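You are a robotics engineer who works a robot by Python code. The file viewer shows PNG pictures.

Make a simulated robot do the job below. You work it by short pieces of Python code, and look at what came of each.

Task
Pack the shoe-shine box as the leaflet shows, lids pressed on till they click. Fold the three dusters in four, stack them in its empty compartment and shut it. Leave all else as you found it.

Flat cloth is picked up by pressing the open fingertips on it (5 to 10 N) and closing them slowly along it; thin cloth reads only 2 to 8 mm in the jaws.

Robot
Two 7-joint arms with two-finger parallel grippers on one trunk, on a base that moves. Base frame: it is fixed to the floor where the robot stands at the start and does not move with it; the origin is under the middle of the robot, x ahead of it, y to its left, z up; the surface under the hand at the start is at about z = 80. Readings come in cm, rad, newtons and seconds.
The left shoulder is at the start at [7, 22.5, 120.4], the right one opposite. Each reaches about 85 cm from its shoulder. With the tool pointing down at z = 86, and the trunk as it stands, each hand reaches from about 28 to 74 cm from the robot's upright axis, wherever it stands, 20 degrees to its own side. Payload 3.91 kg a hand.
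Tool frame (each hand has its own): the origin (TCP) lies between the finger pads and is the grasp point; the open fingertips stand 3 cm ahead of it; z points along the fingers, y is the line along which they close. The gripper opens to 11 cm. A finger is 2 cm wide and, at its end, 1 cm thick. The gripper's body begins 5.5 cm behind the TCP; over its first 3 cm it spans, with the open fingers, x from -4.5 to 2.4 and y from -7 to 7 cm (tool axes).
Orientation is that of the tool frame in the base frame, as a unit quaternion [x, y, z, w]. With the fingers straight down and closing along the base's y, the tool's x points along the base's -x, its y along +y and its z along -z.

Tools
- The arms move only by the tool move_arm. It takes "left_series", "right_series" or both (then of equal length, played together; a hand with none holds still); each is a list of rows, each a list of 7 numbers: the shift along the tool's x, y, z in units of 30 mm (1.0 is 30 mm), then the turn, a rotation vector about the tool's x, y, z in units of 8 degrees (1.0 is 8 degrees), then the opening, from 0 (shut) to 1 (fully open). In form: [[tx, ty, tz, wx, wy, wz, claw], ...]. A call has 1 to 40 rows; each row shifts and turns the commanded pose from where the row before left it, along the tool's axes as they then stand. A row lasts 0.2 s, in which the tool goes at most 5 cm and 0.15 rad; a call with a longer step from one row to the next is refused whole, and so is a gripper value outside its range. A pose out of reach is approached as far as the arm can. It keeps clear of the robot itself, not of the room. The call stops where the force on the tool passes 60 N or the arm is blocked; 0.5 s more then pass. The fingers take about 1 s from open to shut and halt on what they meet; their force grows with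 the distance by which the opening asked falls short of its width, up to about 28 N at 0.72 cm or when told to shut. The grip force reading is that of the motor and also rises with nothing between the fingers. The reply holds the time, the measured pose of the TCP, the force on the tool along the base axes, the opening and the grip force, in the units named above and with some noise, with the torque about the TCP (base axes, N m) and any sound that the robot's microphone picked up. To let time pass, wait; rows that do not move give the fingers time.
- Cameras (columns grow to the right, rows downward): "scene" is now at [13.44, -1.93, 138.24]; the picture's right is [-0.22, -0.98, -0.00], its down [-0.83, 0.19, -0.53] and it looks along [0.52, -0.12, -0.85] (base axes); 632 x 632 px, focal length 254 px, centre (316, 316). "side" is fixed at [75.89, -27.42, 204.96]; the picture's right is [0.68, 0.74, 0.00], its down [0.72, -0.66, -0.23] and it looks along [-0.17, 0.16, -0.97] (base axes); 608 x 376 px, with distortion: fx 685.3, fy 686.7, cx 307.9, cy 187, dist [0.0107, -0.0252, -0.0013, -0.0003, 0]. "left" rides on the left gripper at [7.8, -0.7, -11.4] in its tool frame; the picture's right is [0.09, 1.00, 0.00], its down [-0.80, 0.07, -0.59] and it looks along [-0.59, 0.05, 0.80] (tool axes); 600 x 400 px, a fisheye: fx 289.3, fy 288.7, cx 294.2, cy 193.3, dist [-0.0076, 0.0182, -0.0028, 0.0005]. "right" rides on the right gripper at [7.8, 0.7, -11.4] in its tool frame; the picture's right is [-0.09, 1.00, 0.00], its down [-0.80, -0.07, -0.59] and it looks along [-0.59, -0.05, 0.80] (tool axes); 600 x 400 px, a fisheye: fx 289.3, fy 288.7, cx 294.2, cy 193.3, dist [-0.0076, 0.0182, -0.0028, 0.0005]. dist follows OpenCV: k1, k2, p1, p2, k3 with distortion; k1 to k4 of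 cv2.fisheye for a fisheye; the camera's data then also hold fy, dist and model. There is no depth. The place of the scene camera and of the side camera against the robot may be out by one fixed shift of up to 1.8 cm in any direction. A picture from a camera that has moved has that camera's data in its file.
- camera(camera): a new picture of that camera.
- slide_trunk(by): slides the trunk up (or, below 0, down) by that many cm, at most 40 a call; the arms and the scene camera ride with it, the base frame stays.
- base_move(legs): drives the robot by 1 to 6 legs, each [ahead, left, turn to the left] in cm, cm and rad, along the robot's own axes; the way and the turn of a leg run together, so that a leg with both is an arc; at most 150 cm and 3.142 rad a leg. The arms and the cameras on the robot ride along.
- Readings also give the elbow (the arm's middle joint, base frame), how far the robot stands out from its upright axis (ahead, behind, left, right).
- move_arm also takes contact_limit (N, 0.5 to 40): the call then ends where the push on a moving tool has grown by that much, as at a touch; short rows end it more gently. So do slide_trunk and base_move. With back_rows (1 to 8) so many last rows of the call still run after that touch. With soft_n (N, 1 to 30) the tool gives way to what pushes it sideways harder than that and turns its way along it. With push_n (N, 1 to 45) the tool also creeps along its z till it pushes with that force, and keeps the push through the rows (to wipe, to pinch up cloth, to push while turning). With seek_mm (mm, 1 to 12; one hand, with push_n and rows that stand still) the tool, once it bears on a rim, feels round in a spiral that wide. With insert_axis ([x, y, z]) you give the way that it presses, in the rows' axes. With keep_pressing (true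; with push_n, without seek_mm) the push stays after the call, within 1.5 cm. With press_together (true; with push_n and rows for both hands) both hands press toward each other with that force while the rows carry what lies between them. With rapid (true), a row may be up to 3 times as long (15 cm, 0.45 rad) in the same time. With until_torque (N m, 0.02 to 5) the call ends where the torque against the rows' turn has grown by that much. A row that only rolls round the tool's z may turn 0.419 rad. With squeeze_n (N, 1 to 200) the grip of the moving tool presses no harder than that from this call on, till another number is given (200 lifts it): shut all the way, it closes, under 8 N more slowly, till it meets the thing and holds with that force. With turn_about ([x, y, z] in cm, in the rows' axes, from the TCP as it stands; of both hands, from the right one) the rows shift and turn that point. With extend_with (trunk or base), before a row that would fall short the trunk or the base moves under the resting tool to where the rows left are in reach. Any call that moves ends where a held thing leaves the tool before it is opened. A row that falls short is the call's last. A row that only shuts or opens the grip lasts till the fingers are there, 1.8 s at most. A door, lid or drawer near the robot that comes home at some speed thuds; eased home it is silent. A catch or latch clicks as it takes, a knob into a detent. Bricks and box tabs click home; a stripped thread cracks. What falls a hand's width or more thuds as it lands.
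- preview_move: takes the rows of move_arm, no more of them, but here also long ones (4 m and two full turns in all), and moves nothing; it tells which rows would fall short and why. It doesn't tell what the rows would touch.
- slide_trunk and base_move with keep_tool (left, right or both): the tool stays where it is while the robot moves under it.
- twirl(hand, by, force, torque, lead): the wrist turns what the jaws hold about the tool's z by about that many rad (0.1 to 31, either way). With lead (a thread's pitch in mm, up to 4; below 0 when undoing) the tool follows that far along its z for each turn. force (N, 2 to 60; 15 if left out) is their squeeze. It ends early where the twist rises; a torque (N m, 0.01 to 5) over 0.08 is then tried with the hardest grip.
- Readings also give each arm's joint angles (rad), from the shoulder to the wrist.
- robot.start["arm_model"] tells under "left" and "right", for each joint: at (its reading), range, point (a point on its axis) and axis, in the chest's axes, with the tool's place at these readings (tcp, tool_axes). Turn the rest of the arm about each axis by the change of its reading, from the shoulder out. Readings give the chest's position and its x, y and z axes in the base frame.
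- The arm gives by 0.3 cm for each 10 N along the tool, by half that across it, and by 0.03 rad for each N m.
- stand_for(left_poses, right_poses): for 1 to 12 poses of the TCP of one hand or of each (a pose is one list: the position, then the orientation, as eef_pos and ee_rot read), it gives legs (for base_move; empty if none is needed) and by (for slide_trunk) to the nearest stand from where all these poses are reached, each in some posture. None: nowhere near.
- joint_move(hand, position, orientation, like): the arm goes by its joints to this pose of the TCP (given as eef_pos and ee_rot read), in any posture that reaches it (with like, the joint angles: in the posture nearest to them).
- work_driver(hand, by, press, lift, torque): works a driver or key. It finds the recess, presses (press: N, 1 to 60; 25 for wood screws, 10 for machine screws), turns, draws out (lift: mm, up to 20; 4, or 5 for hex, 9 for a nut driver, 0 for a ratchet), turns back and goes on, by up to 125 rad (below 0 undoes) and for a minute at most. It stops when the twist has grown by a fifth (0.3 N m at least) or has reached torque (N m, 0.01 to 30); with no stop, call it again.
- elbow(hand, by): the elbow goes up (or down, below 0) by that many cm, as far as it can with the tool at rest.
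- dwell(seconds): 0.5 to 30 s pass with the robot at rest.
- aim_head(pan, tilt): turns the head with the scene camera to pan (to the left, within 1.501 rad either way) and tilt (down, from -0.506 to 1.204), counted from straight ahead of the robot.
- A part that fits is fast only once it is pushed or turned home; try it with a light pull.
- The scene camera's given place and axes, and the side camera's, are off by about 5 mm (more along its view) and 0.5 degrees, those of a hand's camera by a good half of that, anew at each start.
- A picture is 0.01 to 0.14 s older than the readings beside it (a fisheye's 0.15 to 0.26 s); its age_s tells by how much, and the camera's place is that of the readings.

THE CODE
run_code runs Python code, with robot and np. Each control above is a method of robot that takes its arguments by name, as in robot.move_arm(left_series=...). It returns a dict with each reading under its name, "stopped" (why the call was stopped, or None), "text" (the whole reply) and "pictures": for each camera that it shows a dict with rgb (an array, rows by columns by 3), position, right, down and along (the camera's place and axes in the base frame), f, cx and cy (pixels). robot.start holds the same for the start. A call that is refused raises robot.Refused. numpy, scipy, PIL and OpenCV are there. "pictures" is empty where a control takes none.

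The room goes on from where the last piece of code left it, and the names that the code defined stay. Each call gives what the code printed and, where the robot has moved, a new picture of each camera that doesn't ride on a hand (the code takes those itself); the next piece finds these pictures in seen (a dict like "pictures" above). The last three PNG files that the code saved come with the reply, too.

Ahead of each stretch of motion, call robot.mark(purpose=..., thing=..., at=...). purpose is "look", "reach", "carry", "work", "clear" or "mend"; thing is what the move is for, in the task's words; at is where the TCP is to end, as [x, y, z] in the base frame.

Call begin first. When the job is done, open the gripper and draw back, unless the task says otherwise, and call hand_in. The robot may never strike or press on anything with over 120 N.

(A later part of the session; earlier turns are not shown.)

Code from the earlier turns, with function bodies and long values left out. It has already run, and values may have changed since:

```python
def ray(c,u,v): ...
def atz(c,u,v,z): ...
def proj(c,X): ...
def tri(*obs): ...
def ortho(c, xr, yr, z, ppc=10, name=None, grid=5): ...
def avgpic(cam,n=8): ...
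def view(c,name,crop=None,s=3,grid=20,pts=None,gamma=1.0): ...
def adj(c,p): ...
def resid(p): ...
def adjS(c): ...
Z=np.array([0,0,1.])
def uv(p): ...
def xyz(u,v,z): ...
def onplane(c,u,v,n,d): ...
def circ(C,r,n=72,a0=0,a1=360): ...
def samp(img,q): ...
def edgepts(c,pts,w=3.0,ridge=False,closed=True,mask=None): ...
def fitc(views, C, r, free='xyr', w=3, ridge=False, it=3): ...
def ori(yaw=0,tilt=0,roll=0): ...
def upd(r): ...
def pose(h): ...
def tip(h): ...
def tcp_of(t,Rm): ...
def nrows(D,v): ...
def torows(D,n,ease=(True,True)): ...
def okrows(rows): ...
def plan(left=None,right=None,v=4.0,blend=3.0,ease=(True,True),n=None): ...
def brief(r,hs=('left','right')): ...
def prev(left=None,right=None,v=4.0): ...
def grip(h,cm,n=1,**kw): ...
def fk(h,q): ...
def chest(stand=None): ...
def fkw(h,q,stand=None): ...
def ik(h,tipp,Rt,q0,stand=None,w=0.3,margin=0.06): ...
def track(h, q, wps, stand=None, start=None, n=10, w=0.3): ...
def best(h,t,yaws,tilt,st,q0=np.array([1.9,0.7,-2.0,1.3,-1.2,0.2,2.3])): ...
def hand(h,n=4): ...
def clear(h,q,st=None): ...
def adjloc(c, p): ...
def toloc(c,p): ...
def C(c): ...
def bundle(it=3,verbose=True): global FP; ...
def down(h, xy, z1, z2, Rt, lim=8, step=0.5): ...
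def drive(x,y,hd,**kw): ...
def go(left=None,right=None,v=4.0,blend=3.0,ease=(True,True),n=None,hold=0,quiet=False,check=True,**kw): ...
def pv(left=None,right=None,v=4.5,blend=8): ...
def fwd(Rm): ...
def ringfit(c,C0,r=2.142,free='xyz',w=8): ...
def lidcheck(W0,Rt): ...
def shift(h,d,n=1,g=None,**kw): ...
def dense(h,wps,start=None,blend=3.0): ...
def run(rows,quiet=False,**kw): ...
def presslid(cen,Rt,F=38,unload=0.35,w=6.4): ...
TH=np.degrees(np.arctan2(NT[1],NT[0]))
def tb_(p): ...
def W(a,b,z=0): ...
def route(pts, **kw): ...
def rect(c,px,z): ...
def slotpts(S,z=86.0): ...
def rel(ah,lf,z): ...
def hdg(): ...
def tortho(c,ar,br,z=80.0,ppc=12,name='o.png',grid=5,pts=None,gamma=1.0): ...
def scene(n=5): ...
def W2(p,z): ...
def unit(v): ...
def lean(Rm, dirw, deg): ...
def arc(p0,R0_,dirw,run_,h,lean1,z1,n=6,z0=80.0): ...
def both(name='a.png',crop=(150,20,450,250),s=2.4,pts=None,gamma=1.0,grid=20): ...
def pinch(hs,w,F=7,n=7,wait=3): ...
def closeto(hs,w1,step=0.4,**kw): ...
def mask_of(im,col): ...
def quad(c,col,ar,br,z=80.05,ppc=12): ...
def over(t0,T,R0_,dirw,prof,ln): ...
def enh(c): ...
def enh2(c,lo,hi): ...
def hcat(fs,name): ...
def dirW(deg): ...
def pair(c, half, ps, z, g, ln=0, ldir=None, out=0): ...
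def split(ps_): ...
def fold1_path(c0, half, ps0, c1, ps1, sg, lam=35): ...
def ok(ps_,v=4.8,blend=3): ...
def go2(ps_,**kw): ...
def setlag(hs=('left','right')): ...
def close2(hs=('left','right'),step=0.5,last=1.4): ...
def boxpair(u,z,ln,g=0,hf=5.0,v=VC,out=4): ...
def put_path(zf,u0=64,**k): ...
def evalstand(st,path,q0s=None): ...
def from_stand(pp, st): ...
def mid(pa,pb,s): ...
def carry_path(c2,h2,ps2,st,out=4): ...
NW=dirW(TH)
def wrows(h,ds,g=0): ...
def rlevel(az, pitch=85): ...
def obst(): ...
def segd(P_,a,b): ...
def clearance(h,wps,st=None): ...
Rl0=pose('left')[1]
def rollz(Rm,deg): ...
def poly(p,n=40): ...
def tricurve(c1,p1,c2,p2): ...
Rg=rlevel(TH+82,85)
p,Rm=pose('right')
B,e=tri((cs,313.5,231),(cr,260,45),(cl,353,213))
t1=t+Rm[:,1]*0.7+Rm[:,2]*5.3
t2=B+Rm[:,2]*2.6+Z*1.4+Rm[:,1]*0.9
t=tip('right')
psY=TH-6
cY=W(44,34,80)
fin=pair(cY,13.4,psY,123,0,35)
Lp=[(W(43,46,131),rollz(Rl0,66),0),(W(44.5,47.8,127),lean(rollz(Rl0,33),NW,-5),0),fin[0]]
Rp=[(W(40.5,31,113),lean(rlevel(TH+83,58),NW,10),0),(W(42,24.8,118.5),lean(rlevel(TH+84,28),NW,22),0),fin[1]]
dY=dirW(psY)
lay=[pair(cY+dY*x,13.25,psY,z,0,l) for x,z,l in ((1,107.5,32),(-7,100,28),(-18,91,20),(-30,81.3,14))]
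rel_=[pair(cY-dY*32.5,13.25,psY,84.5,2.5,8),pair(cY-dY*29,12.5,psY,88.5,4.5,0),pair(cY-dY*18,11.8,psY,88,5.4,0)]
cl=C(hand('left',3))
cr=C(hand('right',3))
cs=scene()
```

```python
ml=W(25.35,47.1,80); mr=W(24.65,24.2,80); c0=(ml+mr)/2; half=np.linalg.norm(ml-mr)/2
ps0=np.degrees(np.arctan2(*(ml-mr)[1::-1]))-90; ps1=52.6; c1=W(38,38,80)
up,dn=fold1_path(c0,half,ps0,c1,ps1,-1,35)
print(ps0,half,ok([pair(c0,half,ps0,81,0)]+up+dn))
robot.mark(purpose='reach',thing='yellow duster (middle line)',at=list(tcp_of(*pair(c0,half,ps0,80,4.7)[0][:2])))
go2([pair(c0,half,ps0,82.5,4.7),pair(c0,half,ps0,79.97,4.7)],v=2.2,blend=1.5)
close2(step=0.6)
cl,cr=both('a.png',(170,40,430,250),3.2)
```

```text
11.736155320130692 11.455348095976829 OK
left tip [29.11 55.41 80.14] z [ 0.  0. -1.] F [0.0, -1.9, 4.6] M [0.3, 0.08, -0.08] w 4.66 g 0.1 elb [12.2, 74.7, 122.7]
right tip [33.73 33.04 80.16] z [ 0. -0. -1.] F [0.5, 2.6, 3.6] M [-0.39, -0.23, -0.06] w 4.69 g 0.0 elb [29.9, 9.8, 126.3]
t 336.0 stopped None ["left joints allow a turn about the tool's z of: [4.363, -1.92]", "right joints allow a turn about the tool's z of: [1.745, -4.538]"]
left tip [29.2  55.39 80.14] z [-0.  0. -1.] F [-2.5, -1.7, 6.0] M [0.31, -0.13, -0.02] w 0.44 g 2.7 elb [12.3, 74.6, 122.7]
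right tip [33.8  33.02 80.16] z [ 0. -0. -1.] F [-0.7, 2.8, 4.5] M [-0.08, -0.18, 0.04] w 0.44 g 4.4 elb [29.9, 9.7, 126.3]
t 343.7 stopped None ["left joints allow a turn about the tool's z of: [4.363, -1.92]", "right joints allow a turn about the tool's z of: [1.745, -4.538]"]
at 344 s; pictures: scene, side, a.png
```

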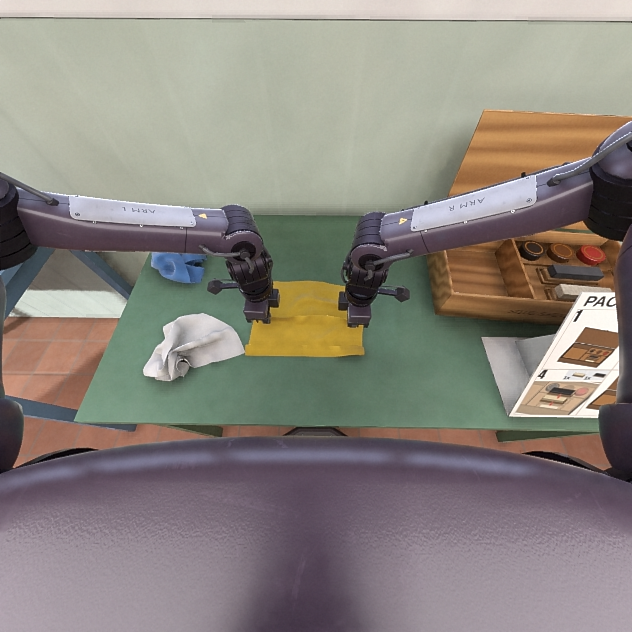

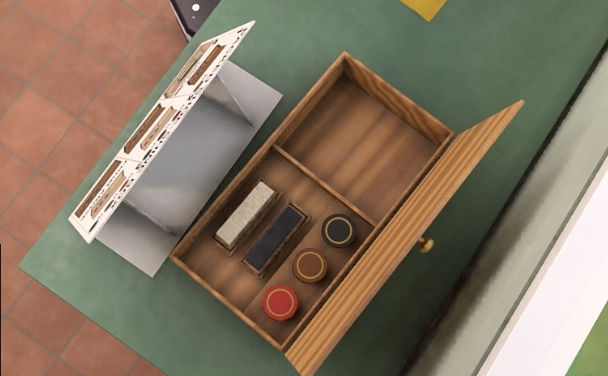

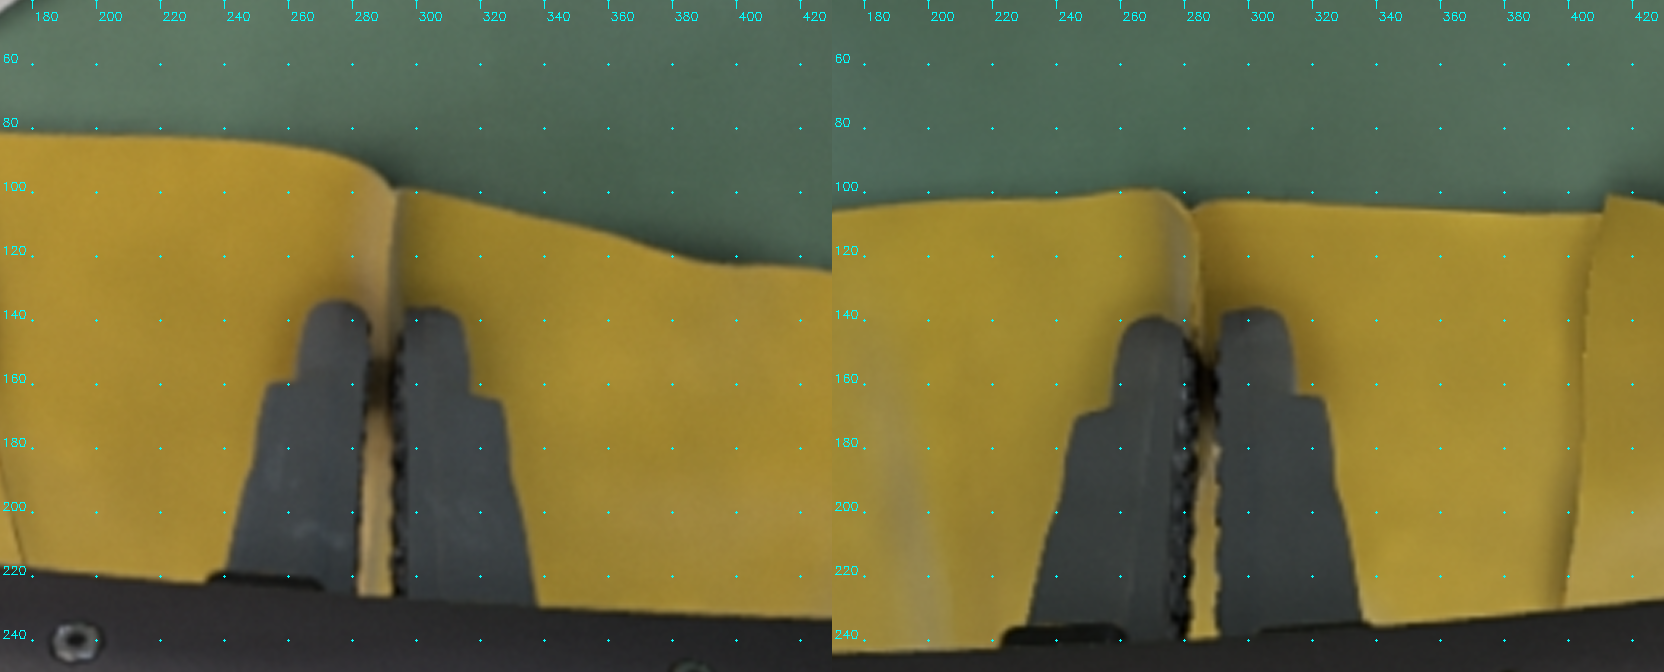

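```python
def lift0(P0):
    # first centimetre of a lift, slow, while the jaws finish shutting
    setlag(); return go2([[(t+Z*0.8,R_,0) for t,R_,g in P0]],n=3,ease=(False,False))
robot.mark(purpose='work',thing='yellow duster (first fold)',at=list(tcp_of(*dn[-1][0][:2])))
lift0(pair(c0,half,ps0,80,0))
go2(up,v=2.6,blend=4)
cl,cr=both('a.png',(220,20,360,170),5)
cs=scene(3); view(cs,'s.png',(220,200,380,320),6,0)
```

```text
left tip [29.15 55.48 80.77] z [-0.  0. -1.] F [-0.9, -2.8, 0.6] M [0.53, -0.03, -0.03] w 0.22 g 28.5 elb [12.0, 74.8, 123.0]
right tip [33.8  32.98 80.77] z [-0. -0. -1.] F [-1.1, 2.0, -0.6] M [-0.2, -0.09, 0.06] w 0.24 g 28.2 elb [29.8, 9.5, 126.6]
t 344.9 stopped None ["left joints allow a turn about the tool's z of: [4.363, -1.92]", "right joints allow a turn about the tool's z of: [1.745, -4.538]"]
left tip [34.29 56.47 96.01] z [ 0.   -0.01 -1.  ] F [0.5, 0.6, 1.7] M [0.01, 0.21, -0.16] w 0.22 g 27.9 elb [10.9, 73.2, 132.5]
right tip [52.78 42.66 96.03] z [ 0.  0. -1.] F [-1.3, 2.0, -1.0] M [-0.19, -0.19, -0.19] w 0.24 g 28.1 elb [26.0, 25.6, 128.31]
t 349.5 stopped None ["left joints allow a turn about the tool's z of: [5.061, -1.222]", "right joints allow a turn about the tool's z of: [2.967, -3.316]"]
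at 350 s; pictures: scene, side, a.png, s.png
```

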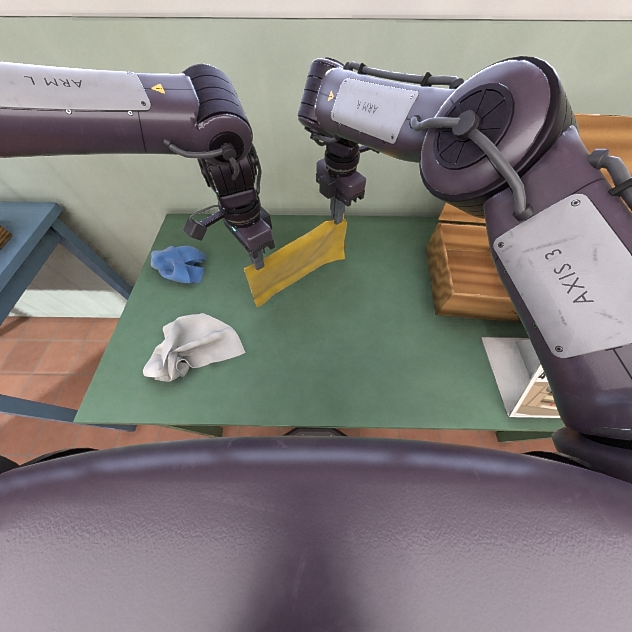

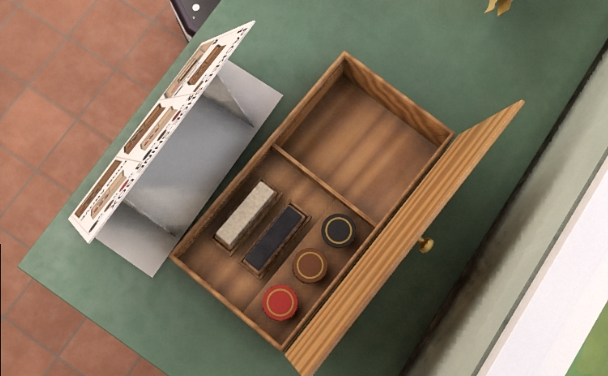

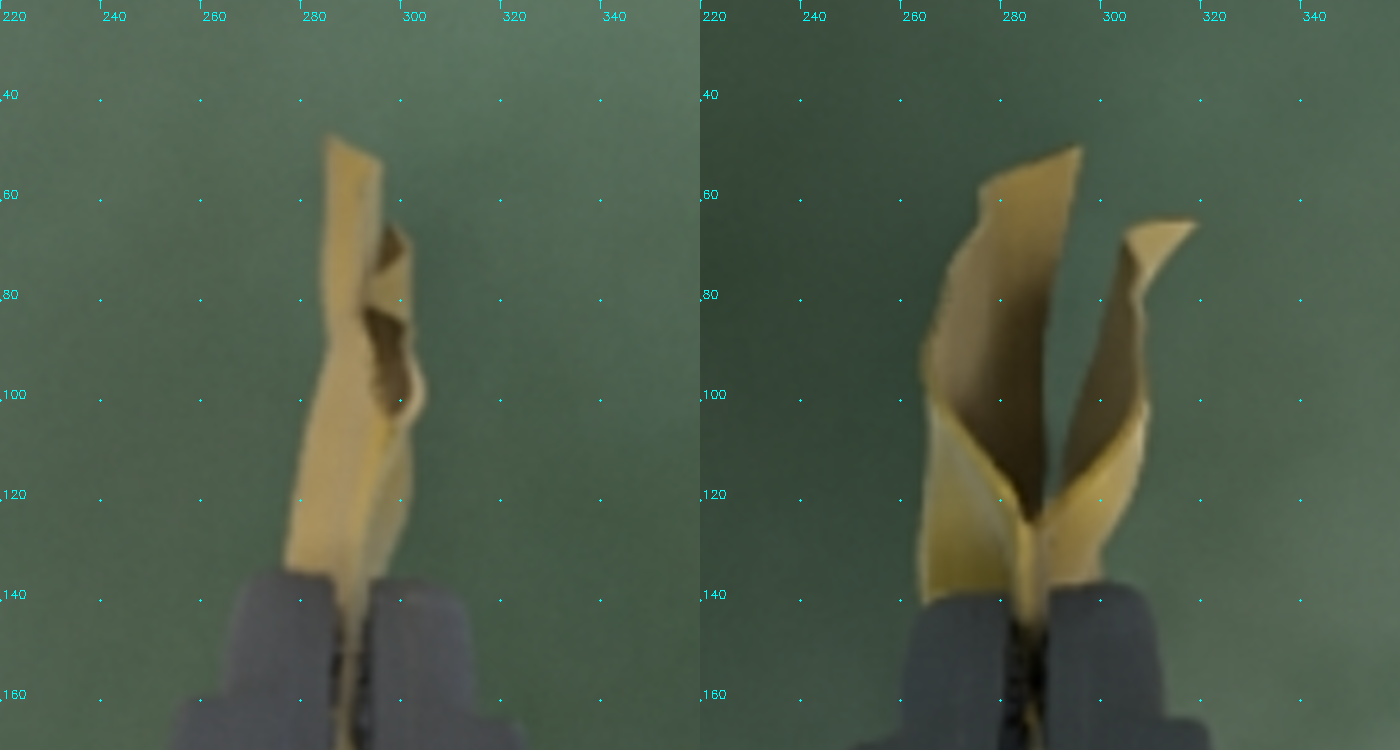

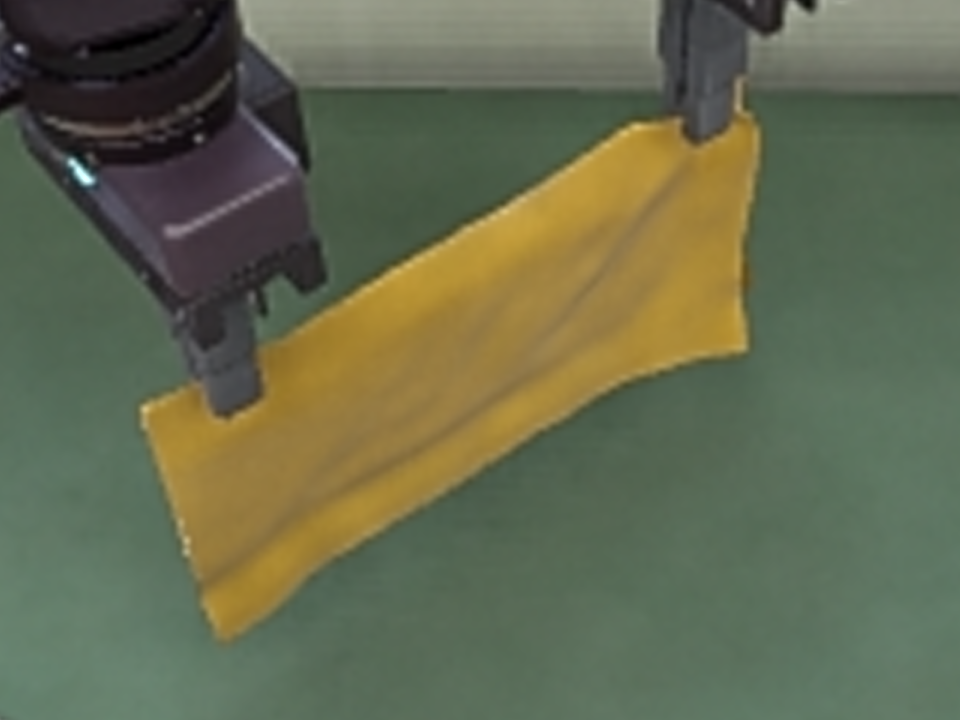

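```python
def laydown1(c1,half,ps1,dn,sg=-1):
    d=sg*dirW(ps1)
    go2(dn,v=1.8,blend=4,quiet=True)
    robot.mark(purpose='clear',thing=THING,at=list(c1+d*10+Z*13))
    run({'left_series':[[0,0,0,0,0,0,1.6/11]],'right_series':[[0,0,0,0,0,0,1.6/11]]},quiet=True)
    cc=c1+d*10.2
    nxt=[pair(c1+d*19,half,ps1,84,1.8,28,-d),pair(c1+d*18,half,ps1,89,3,15,-d),pair(c1+d*13,half,ps1-30,91,4.5,0,out=4),pair(cc,10.5,ps1-60,91,4.7,out=8),pair(cc,8.5,ps1-90,90,4.7,out=6)]
    go2(nxt,v=3.5,blend=4)
def look_strip(ar=(10,50),br=(12,52)):
    cl=C(hand('left',5)); cr=C(hand('right',5)); cs=scene()
    tortho(cl,ar,br,80.25,22,'_l.png',grid=2); tortho(cr,ar,br,80.25,22,'_r.png',grid=2); hcat(['_l.png','_r.png'],'a.png'); return cl,cr,cs
THING='yellow duster'
laydown1(c1,half,ps1,dn)
cl,cr,cs=look_strip()
```

```text
left tip [42.58 48.21 90.04] z [-0.07 -0.09 -0.99] F [-0.5, -1.7, 1.2] M [0.41, 0.03, -0.08] w 4.52 g 0.0 elb [17.7, 61.5, 129.4]
right tip [32.15 34.64 89.95] z [ 0.07  0.09 -0.99] F [-0.3, 0.9, 1.1] M [-0.07, -0.04, -0.16] w 4.56 g 0.1 elb [29.1, 4.3, 126.0]
t 359.7 stopped None ["left joints allow a turn about the tool's z of: [3.491, -2.967]", "right joints allow a turn about the tool's z of: [0.698, -5.585]"]
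at 360 s; pictures: scene, side, a.png
```

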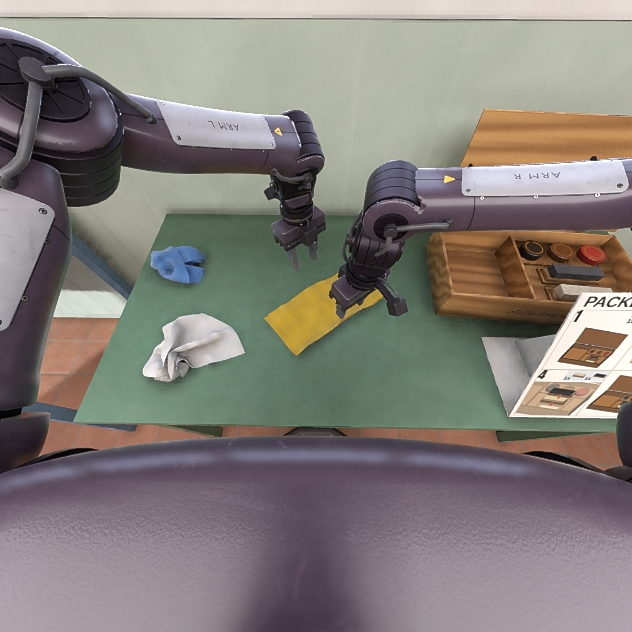

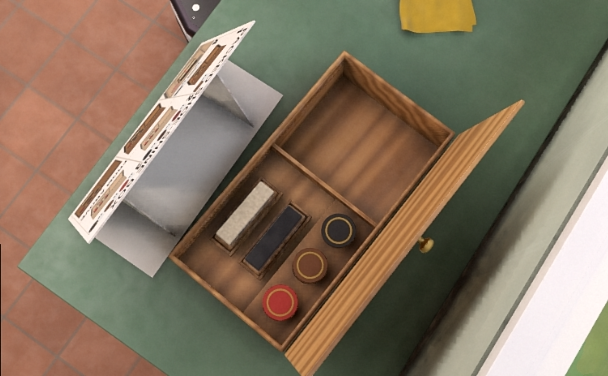

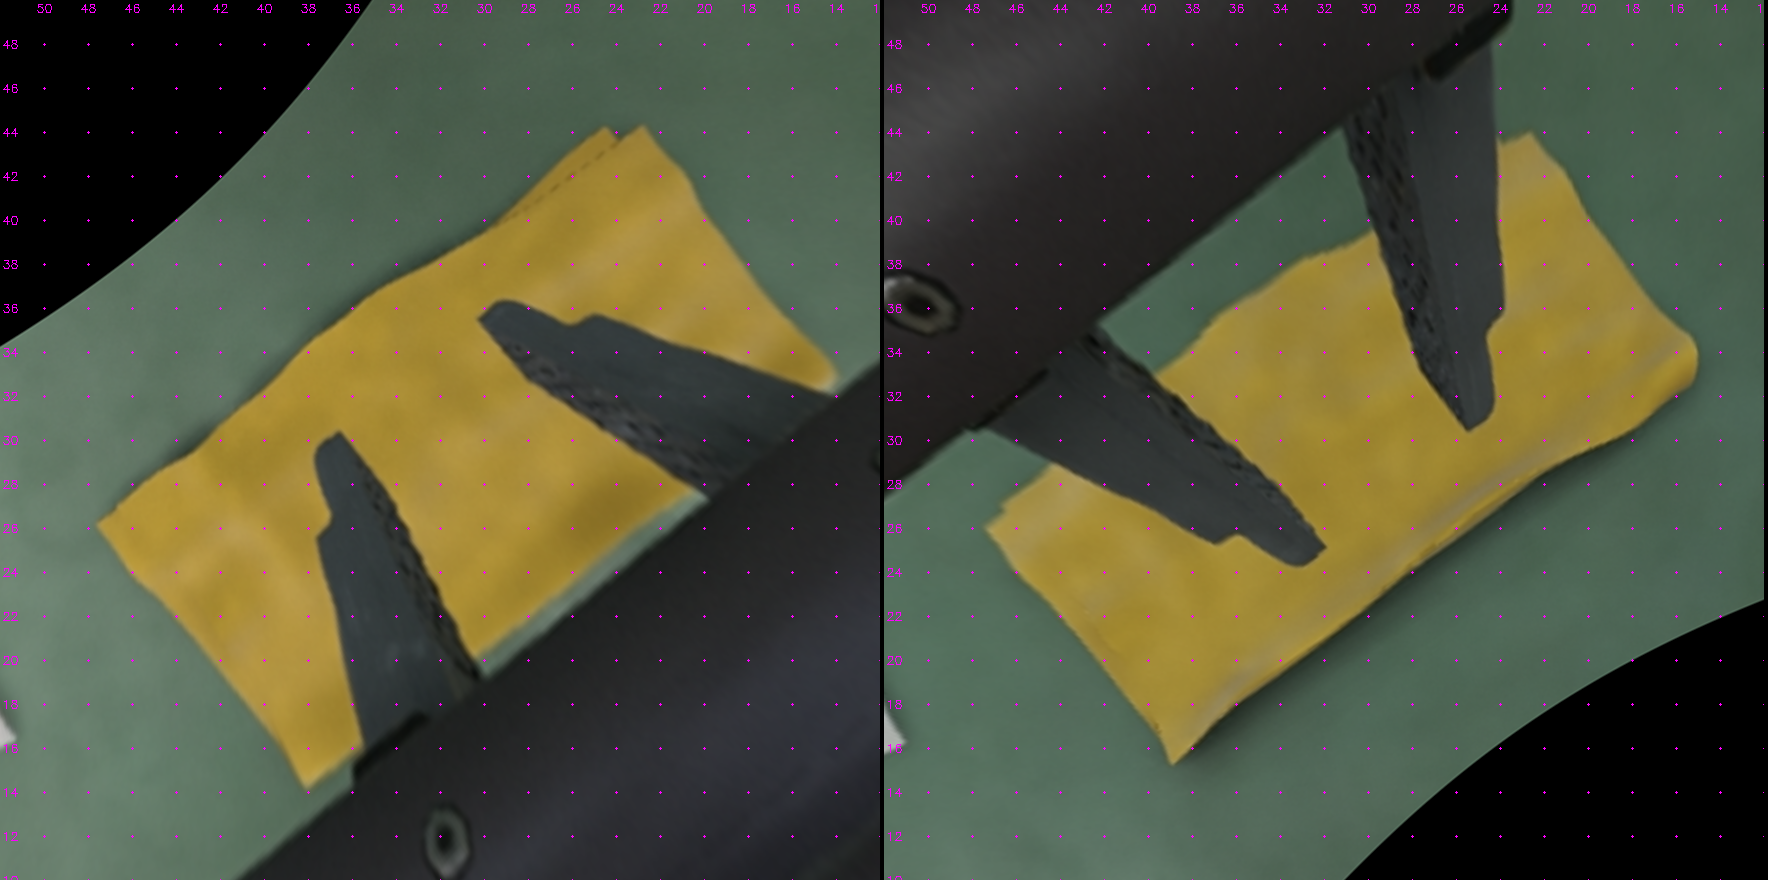

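```python
pl=W(34.2,33.8,80); pr=W(26.0,28.05,80); c2=(pl+pr)/2; h2=5.0; ps2=np.degrees(np.arctan2(*(pl-pr)[1::-1]))-90; print(ps2)
robot.mark(purpose='reach',thing='yellow duster (middle of the strip)',at=list(tcp_of(*pair(c2,h2,ps2,80.1,4.7,out=4)[0][:2])))
go2([pair(c2,h2+0.4,ps2,83,4.7,out=4),pair(c2,h2,ps2,80.1,4.7,out=4)],v=2.4,blend=2)
close2(step=0.6)
cl,cr=both('a.png',(190,60,400,240),4)
```

```text
-41.47410259191802
left tip [40.86 44.53 80.32] z [-0.04 -0.05 -1.  ] F [2.3, -1.7, 7.9] M [0.46, 0.39, -0.05] w 4.52 g 0.0 elb [19.0, 59.8, 122.3]
right tip [34.2  37.03 80.28] z [ 0.05  0.05 -1.  ] F [-0.6, 2.3, 4.3] M [-0.37, -0.08, 0.02] w 4.56 g 0.0 elb [30.2, 9.3, 120.9]
t 361.6 stopped None ["left joints allow a turn about the tool's z of: [0.0, -2.618]", "right joints allow a turn about the tool's z of: [0.0, -2.793]"]
left tip [40.84 44.58 80.32] z [-0.04 -0.05 -1.  ] F [-2.6, -1.9, 8.8] M [0.43, -0.09, 0.0] w 0.34 g 4.9 elb [19.0, 59.7, 122.2]
right tip [34.18 37.12 80.29] z [ 0.05  0.05 -1.  ] F [-0.5, 2.3, 4.1] M [-0.22, -0.06, -0.04] w 1.0 g 26.6 elb [30.2, 9.2, 120.8]
t 369.9 stopped None ["left joints allow a turn about the tool's z of: [0.0, -2.618]", "right joints allow a turn about the tool's z of: [0.0, -2.793]"]
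at 370 s; pictures: scene, side, a.png
```

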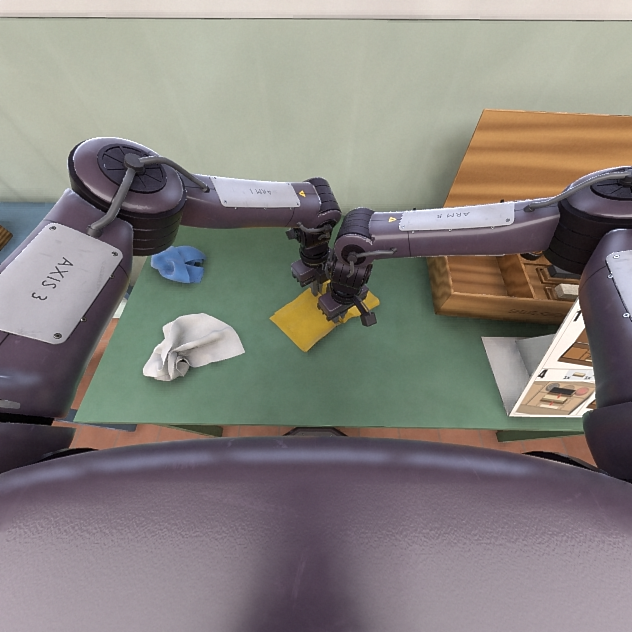

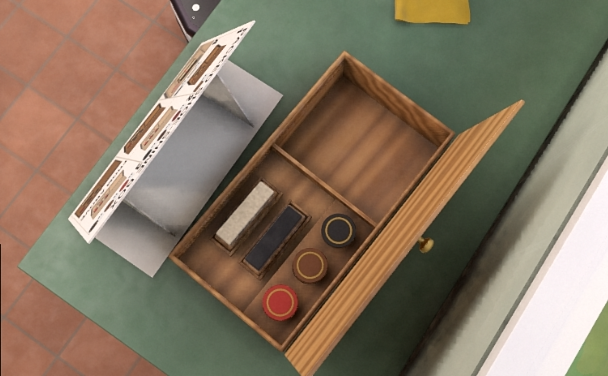

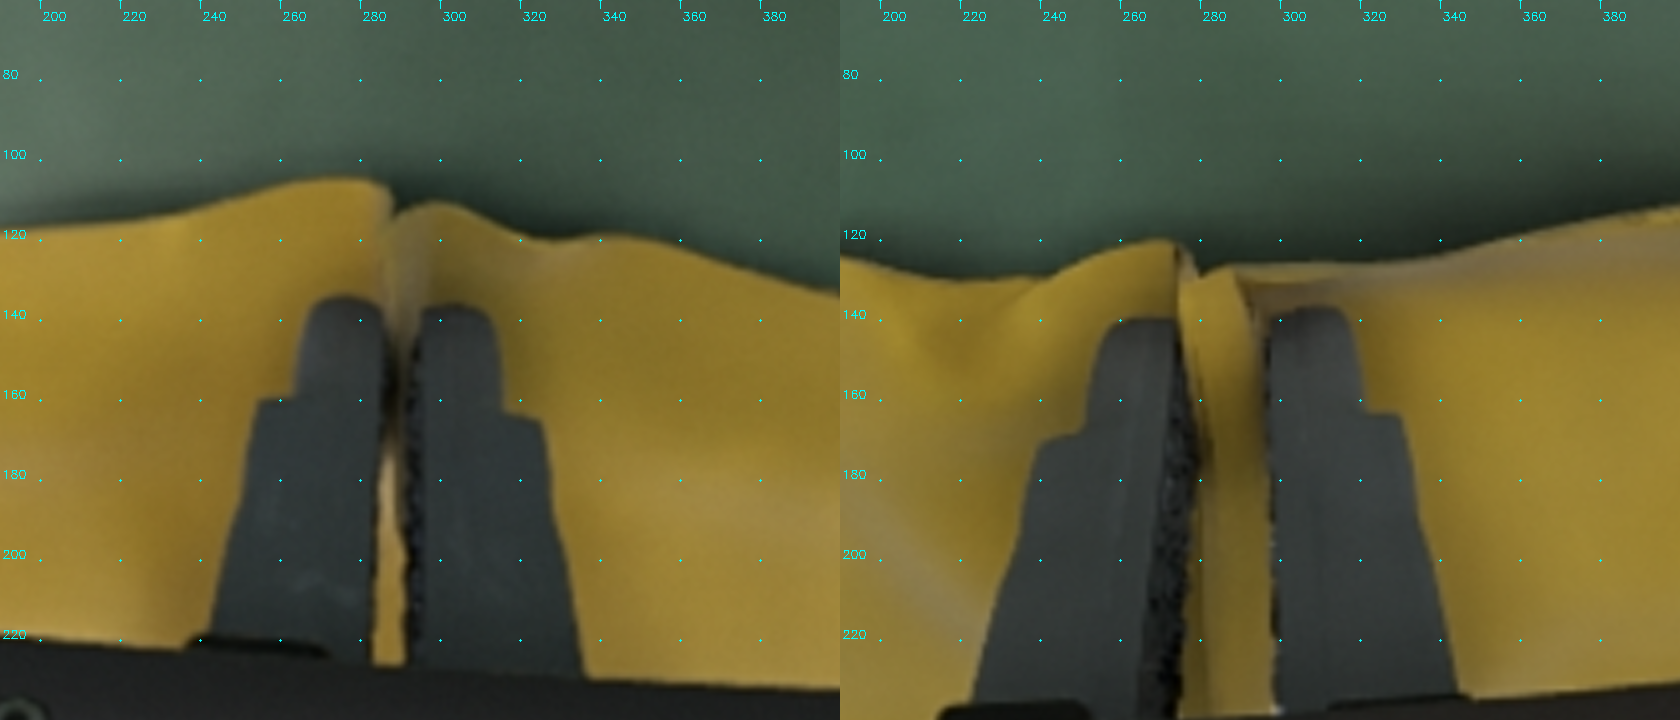

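```python
robot.mark(purpose='carry',thing='yellow duster (second fold, to the compartment)',at=list(tcp_of(*boxpair(51,83.2,12)[0][:2])))
lift0(pair(c2,h2,ps2,80.1,0,out=4))
go2([pair(c2,h2,ps2,86.5,0,out=4)],v=2.0,ease=(False,True))
cl,cr=both('a.png',(150,40,440,240),2.9)
```

```text
left tip [40.84 44.54 80.88] z [-0.04 -0.05 -1.  ] F [-0.3, -2.5, 3.1] M [0.25, 0.22, 0.1] w 0.22 g 27.7 elb [18.9, 60.0, 122.7]
right tip [34.23 37.05 80.89] z [ 0.05  0.05 -1.  ] F [-1.0, 2.6, -0.2] M [-0.27, -0.31, -0.16] w 0.99 g 26.3 elb [30.1, 9.0, 121.1]
t 372.0 stopped None ["left joints allow a turn about the tool's z of: [0.0, -2.618]", "right joints allow a turn about the tool's z of: [0.873, -2.793]"]
left tip [40.84 44.58 86.51] z [-0.05 -0.05 -1.  ] F [-1.0, -0.6, 2.7] M [-0.1, 0.23, -0.06] w 0.22 g 28.4 elb [18.5, 60.9, 126.0]
right tip [34.22 37.01 86.52] z [ 0.05  0.05 -1.  ] F [1.6, 2.8, -1.7] M [-0.14, -0.08, 0.03] w 0.99 g 25.8 elb [30.0, 8.0, 124.1]
t 373.3 stopped None ["left joints allow a turn about the tool's z of: [0.0, -2.618]", "right joints allow a turn about the tool's z of: [0.349, -2.793]"]
at 373 s; pictures: scene, side, a.png
```

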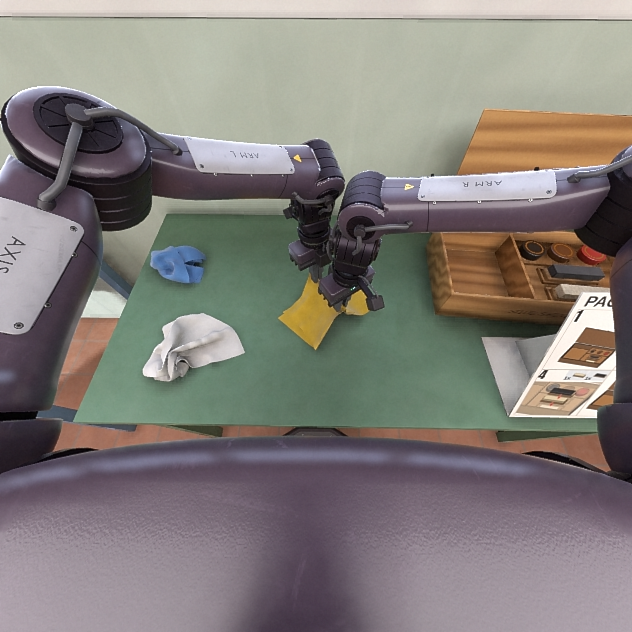

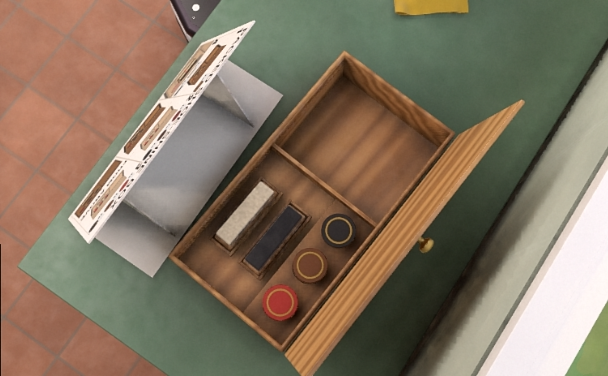

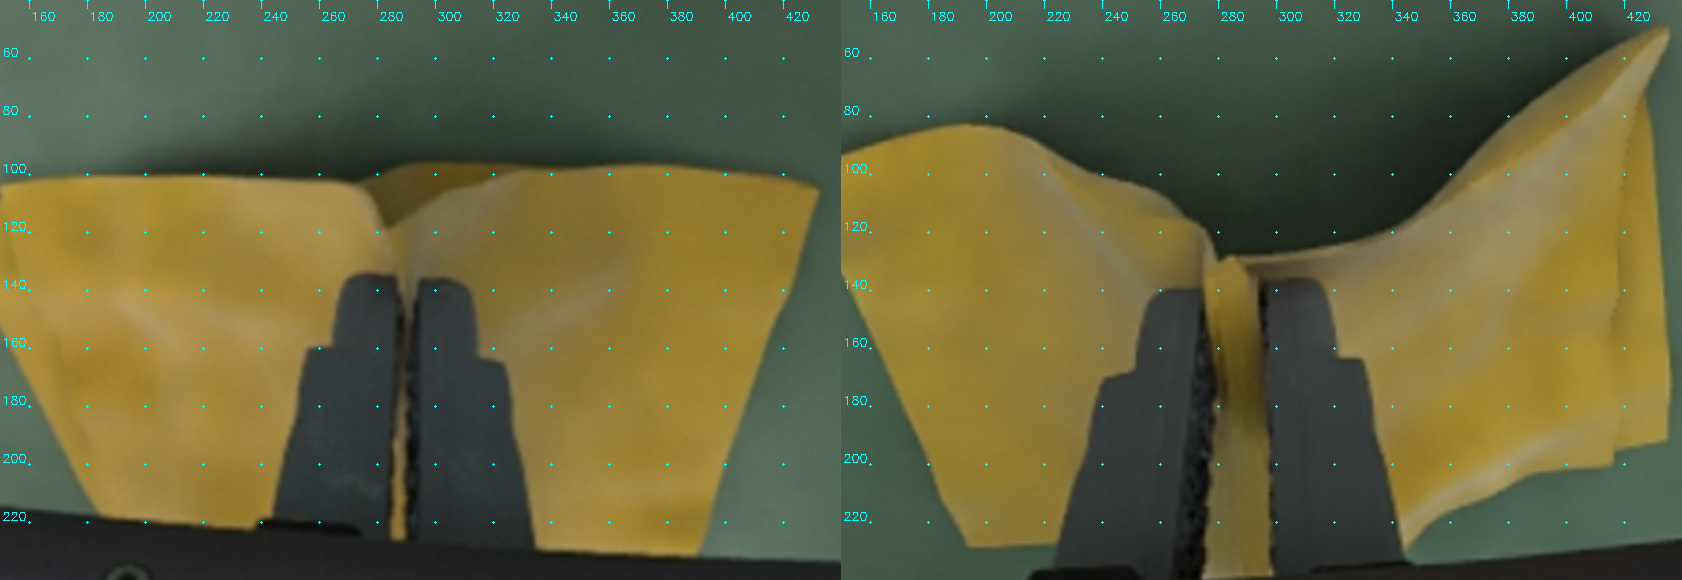

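```python
e2=dirW(ps2+90); d2_=dirW(ps2)
def Lpose(out): return lean(ori(ps2-90,0),-e2,out)
robot.mark(purpose='mend',thing='yellow duster (under layer missed)',at=list(pl+Z*4))
grip('left',7.0,quiet=True)
go(left=[(pl+Z*5.5+e2*0.3,Lpose(22),7.0)],v=2)
cl=C(hand('left',5)); view(enh2(cl,0,190),'a.png',(130,30,450,240),4.5,10)
cs=scene(3); view(cs,'s.png',(260,250,390,370),6,0)
```

```text
left tip [41.06 44.8  85.52] z [-0.24 -0.28 -0.93] F [0.1, -0.1, 1.3] M [0.3, 0.0, -0.11] w 6.95 g 0.1 elb [19.1, 59.2, 122.7]
t 376.9 stopped None ["left joints allow a turn about the tool's z of: [3.491, -3.316]"]
at 377 s; pictures: scene, side, a.png, s.png
```

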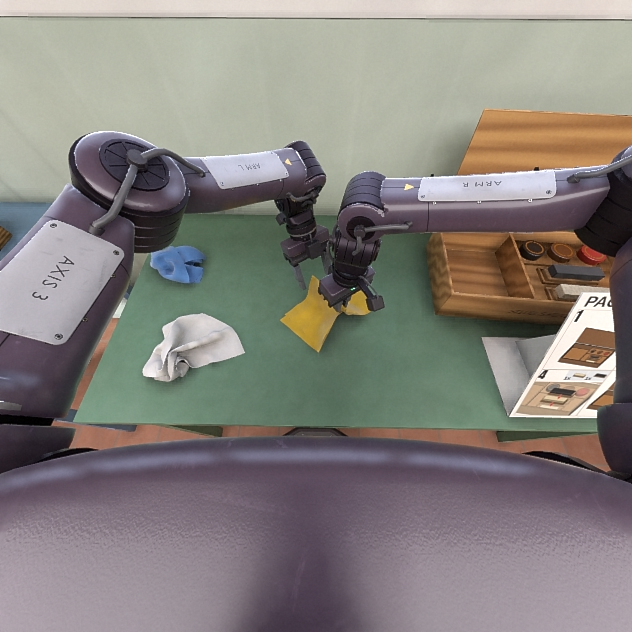

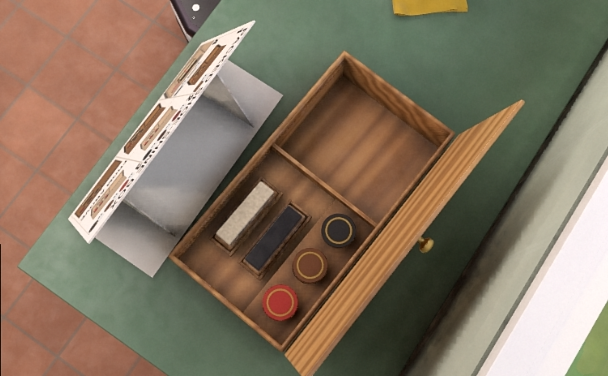

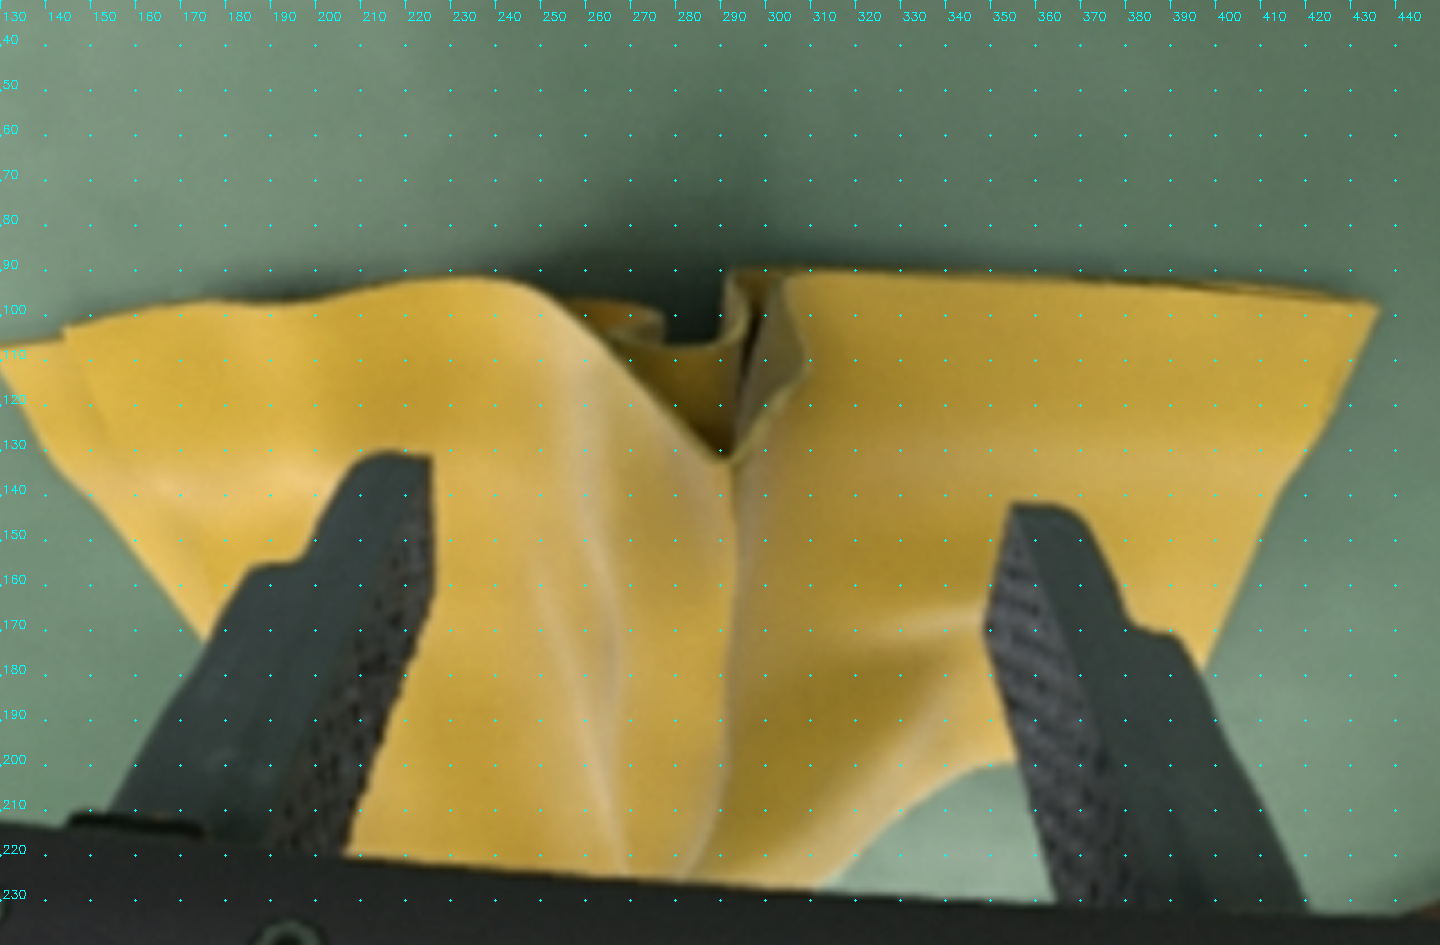

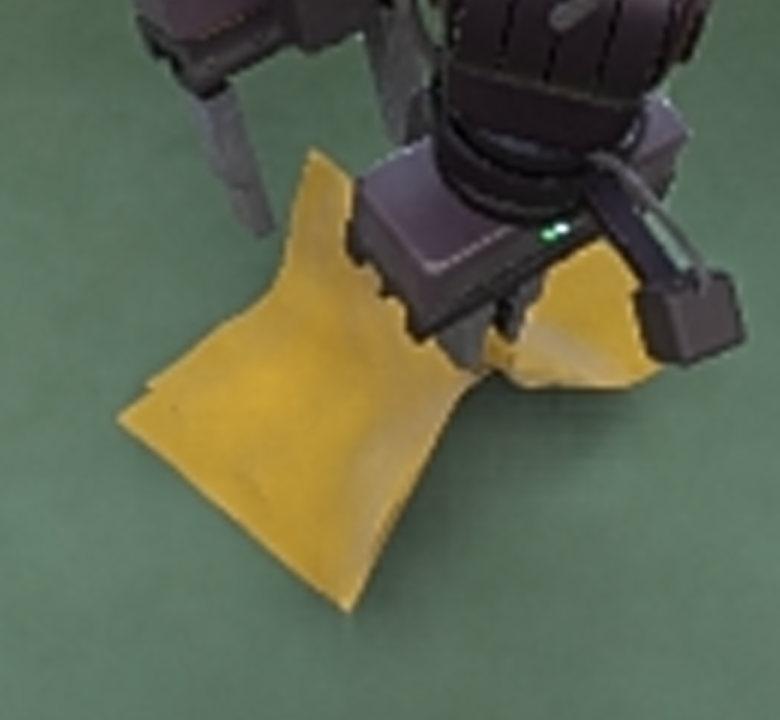

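```python
M2,e=tri((cs,312,274.8),(cl,291,133)); print(M2,e,'along e2 from pl',(M2-pl)@e2,'along d',(M2-pl)@d2_)
def onplane(c,u,v,p0,n):
    r_=ray(c,u,v); return c['position']+r_*((p0-c['position'])@n)/(r_@n)
for uv_ in ((240,92),(310,91),(293,90),(270,97)):
    X=atz(cl,*uv_,80.3); print(uv_,(X-pl)@e2,(X-pl)@d2_)
for off in (0.5,1.0,1.5):
    X=onplane(cl,283,107,pl+e2*off,e2); print('inner top if at',off,X[2],(X-pl)@d2_)
print('right tip',(tip('right')-pl)@e2)
```

```text
[42.41 46.51 86.26] [0.07 0.07] along e2 from pl 2.5231817216558574 along d -0.10708555104399428
(240, 92) -0.0005996537492130322 -3.542570849766295
(310, 91) 0.48101719986808406 1.2003626549622253
(293, 90) 0.4425651581842619 0.05807527549422075
(270, 97) -0.32295090215164207 -1.4684970802490944
inner top if at 0.5 82.18507534355055 -0.5206709459604356
inner top if at 1.0 82.74506838639665 -0.5199721927552502
inner top if at 1.5 83.30506142924277 -0.5192734395500594
right tip -10.053149610268495
at 377 s; pictures: none, as the robot has not moved
```

```python
tq=pl-e2*1.5-d2_*0.3+Z*1.25
go(left=[(tq,Lpose(22),6.5)],v=1.6,quiet=True)
closeto(['left'],1.3,0.9)
cl=C(hand('left',5)); view(enh2(cl,0,190),'a.png',(200,60,380,240),6,10)
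cs=scene(3); view(cs,'s.png',(260,250,390,370),6,0)
```

```text
left tip [39.55 43.6  81.23] z [-0.25 -0.28 -0.93] F [0.9, 0.0, -0.1] M [0.18, 0.1, -0.19] w 1.45 g 4.7 elb [19.1, 58.8, 120.2]
t 386.3 stopped None ["left joints allow a turn about the tool's z of: [3.491, -3.316]"]
at 386 s; pictures: scene, side, a.png, s.png
```

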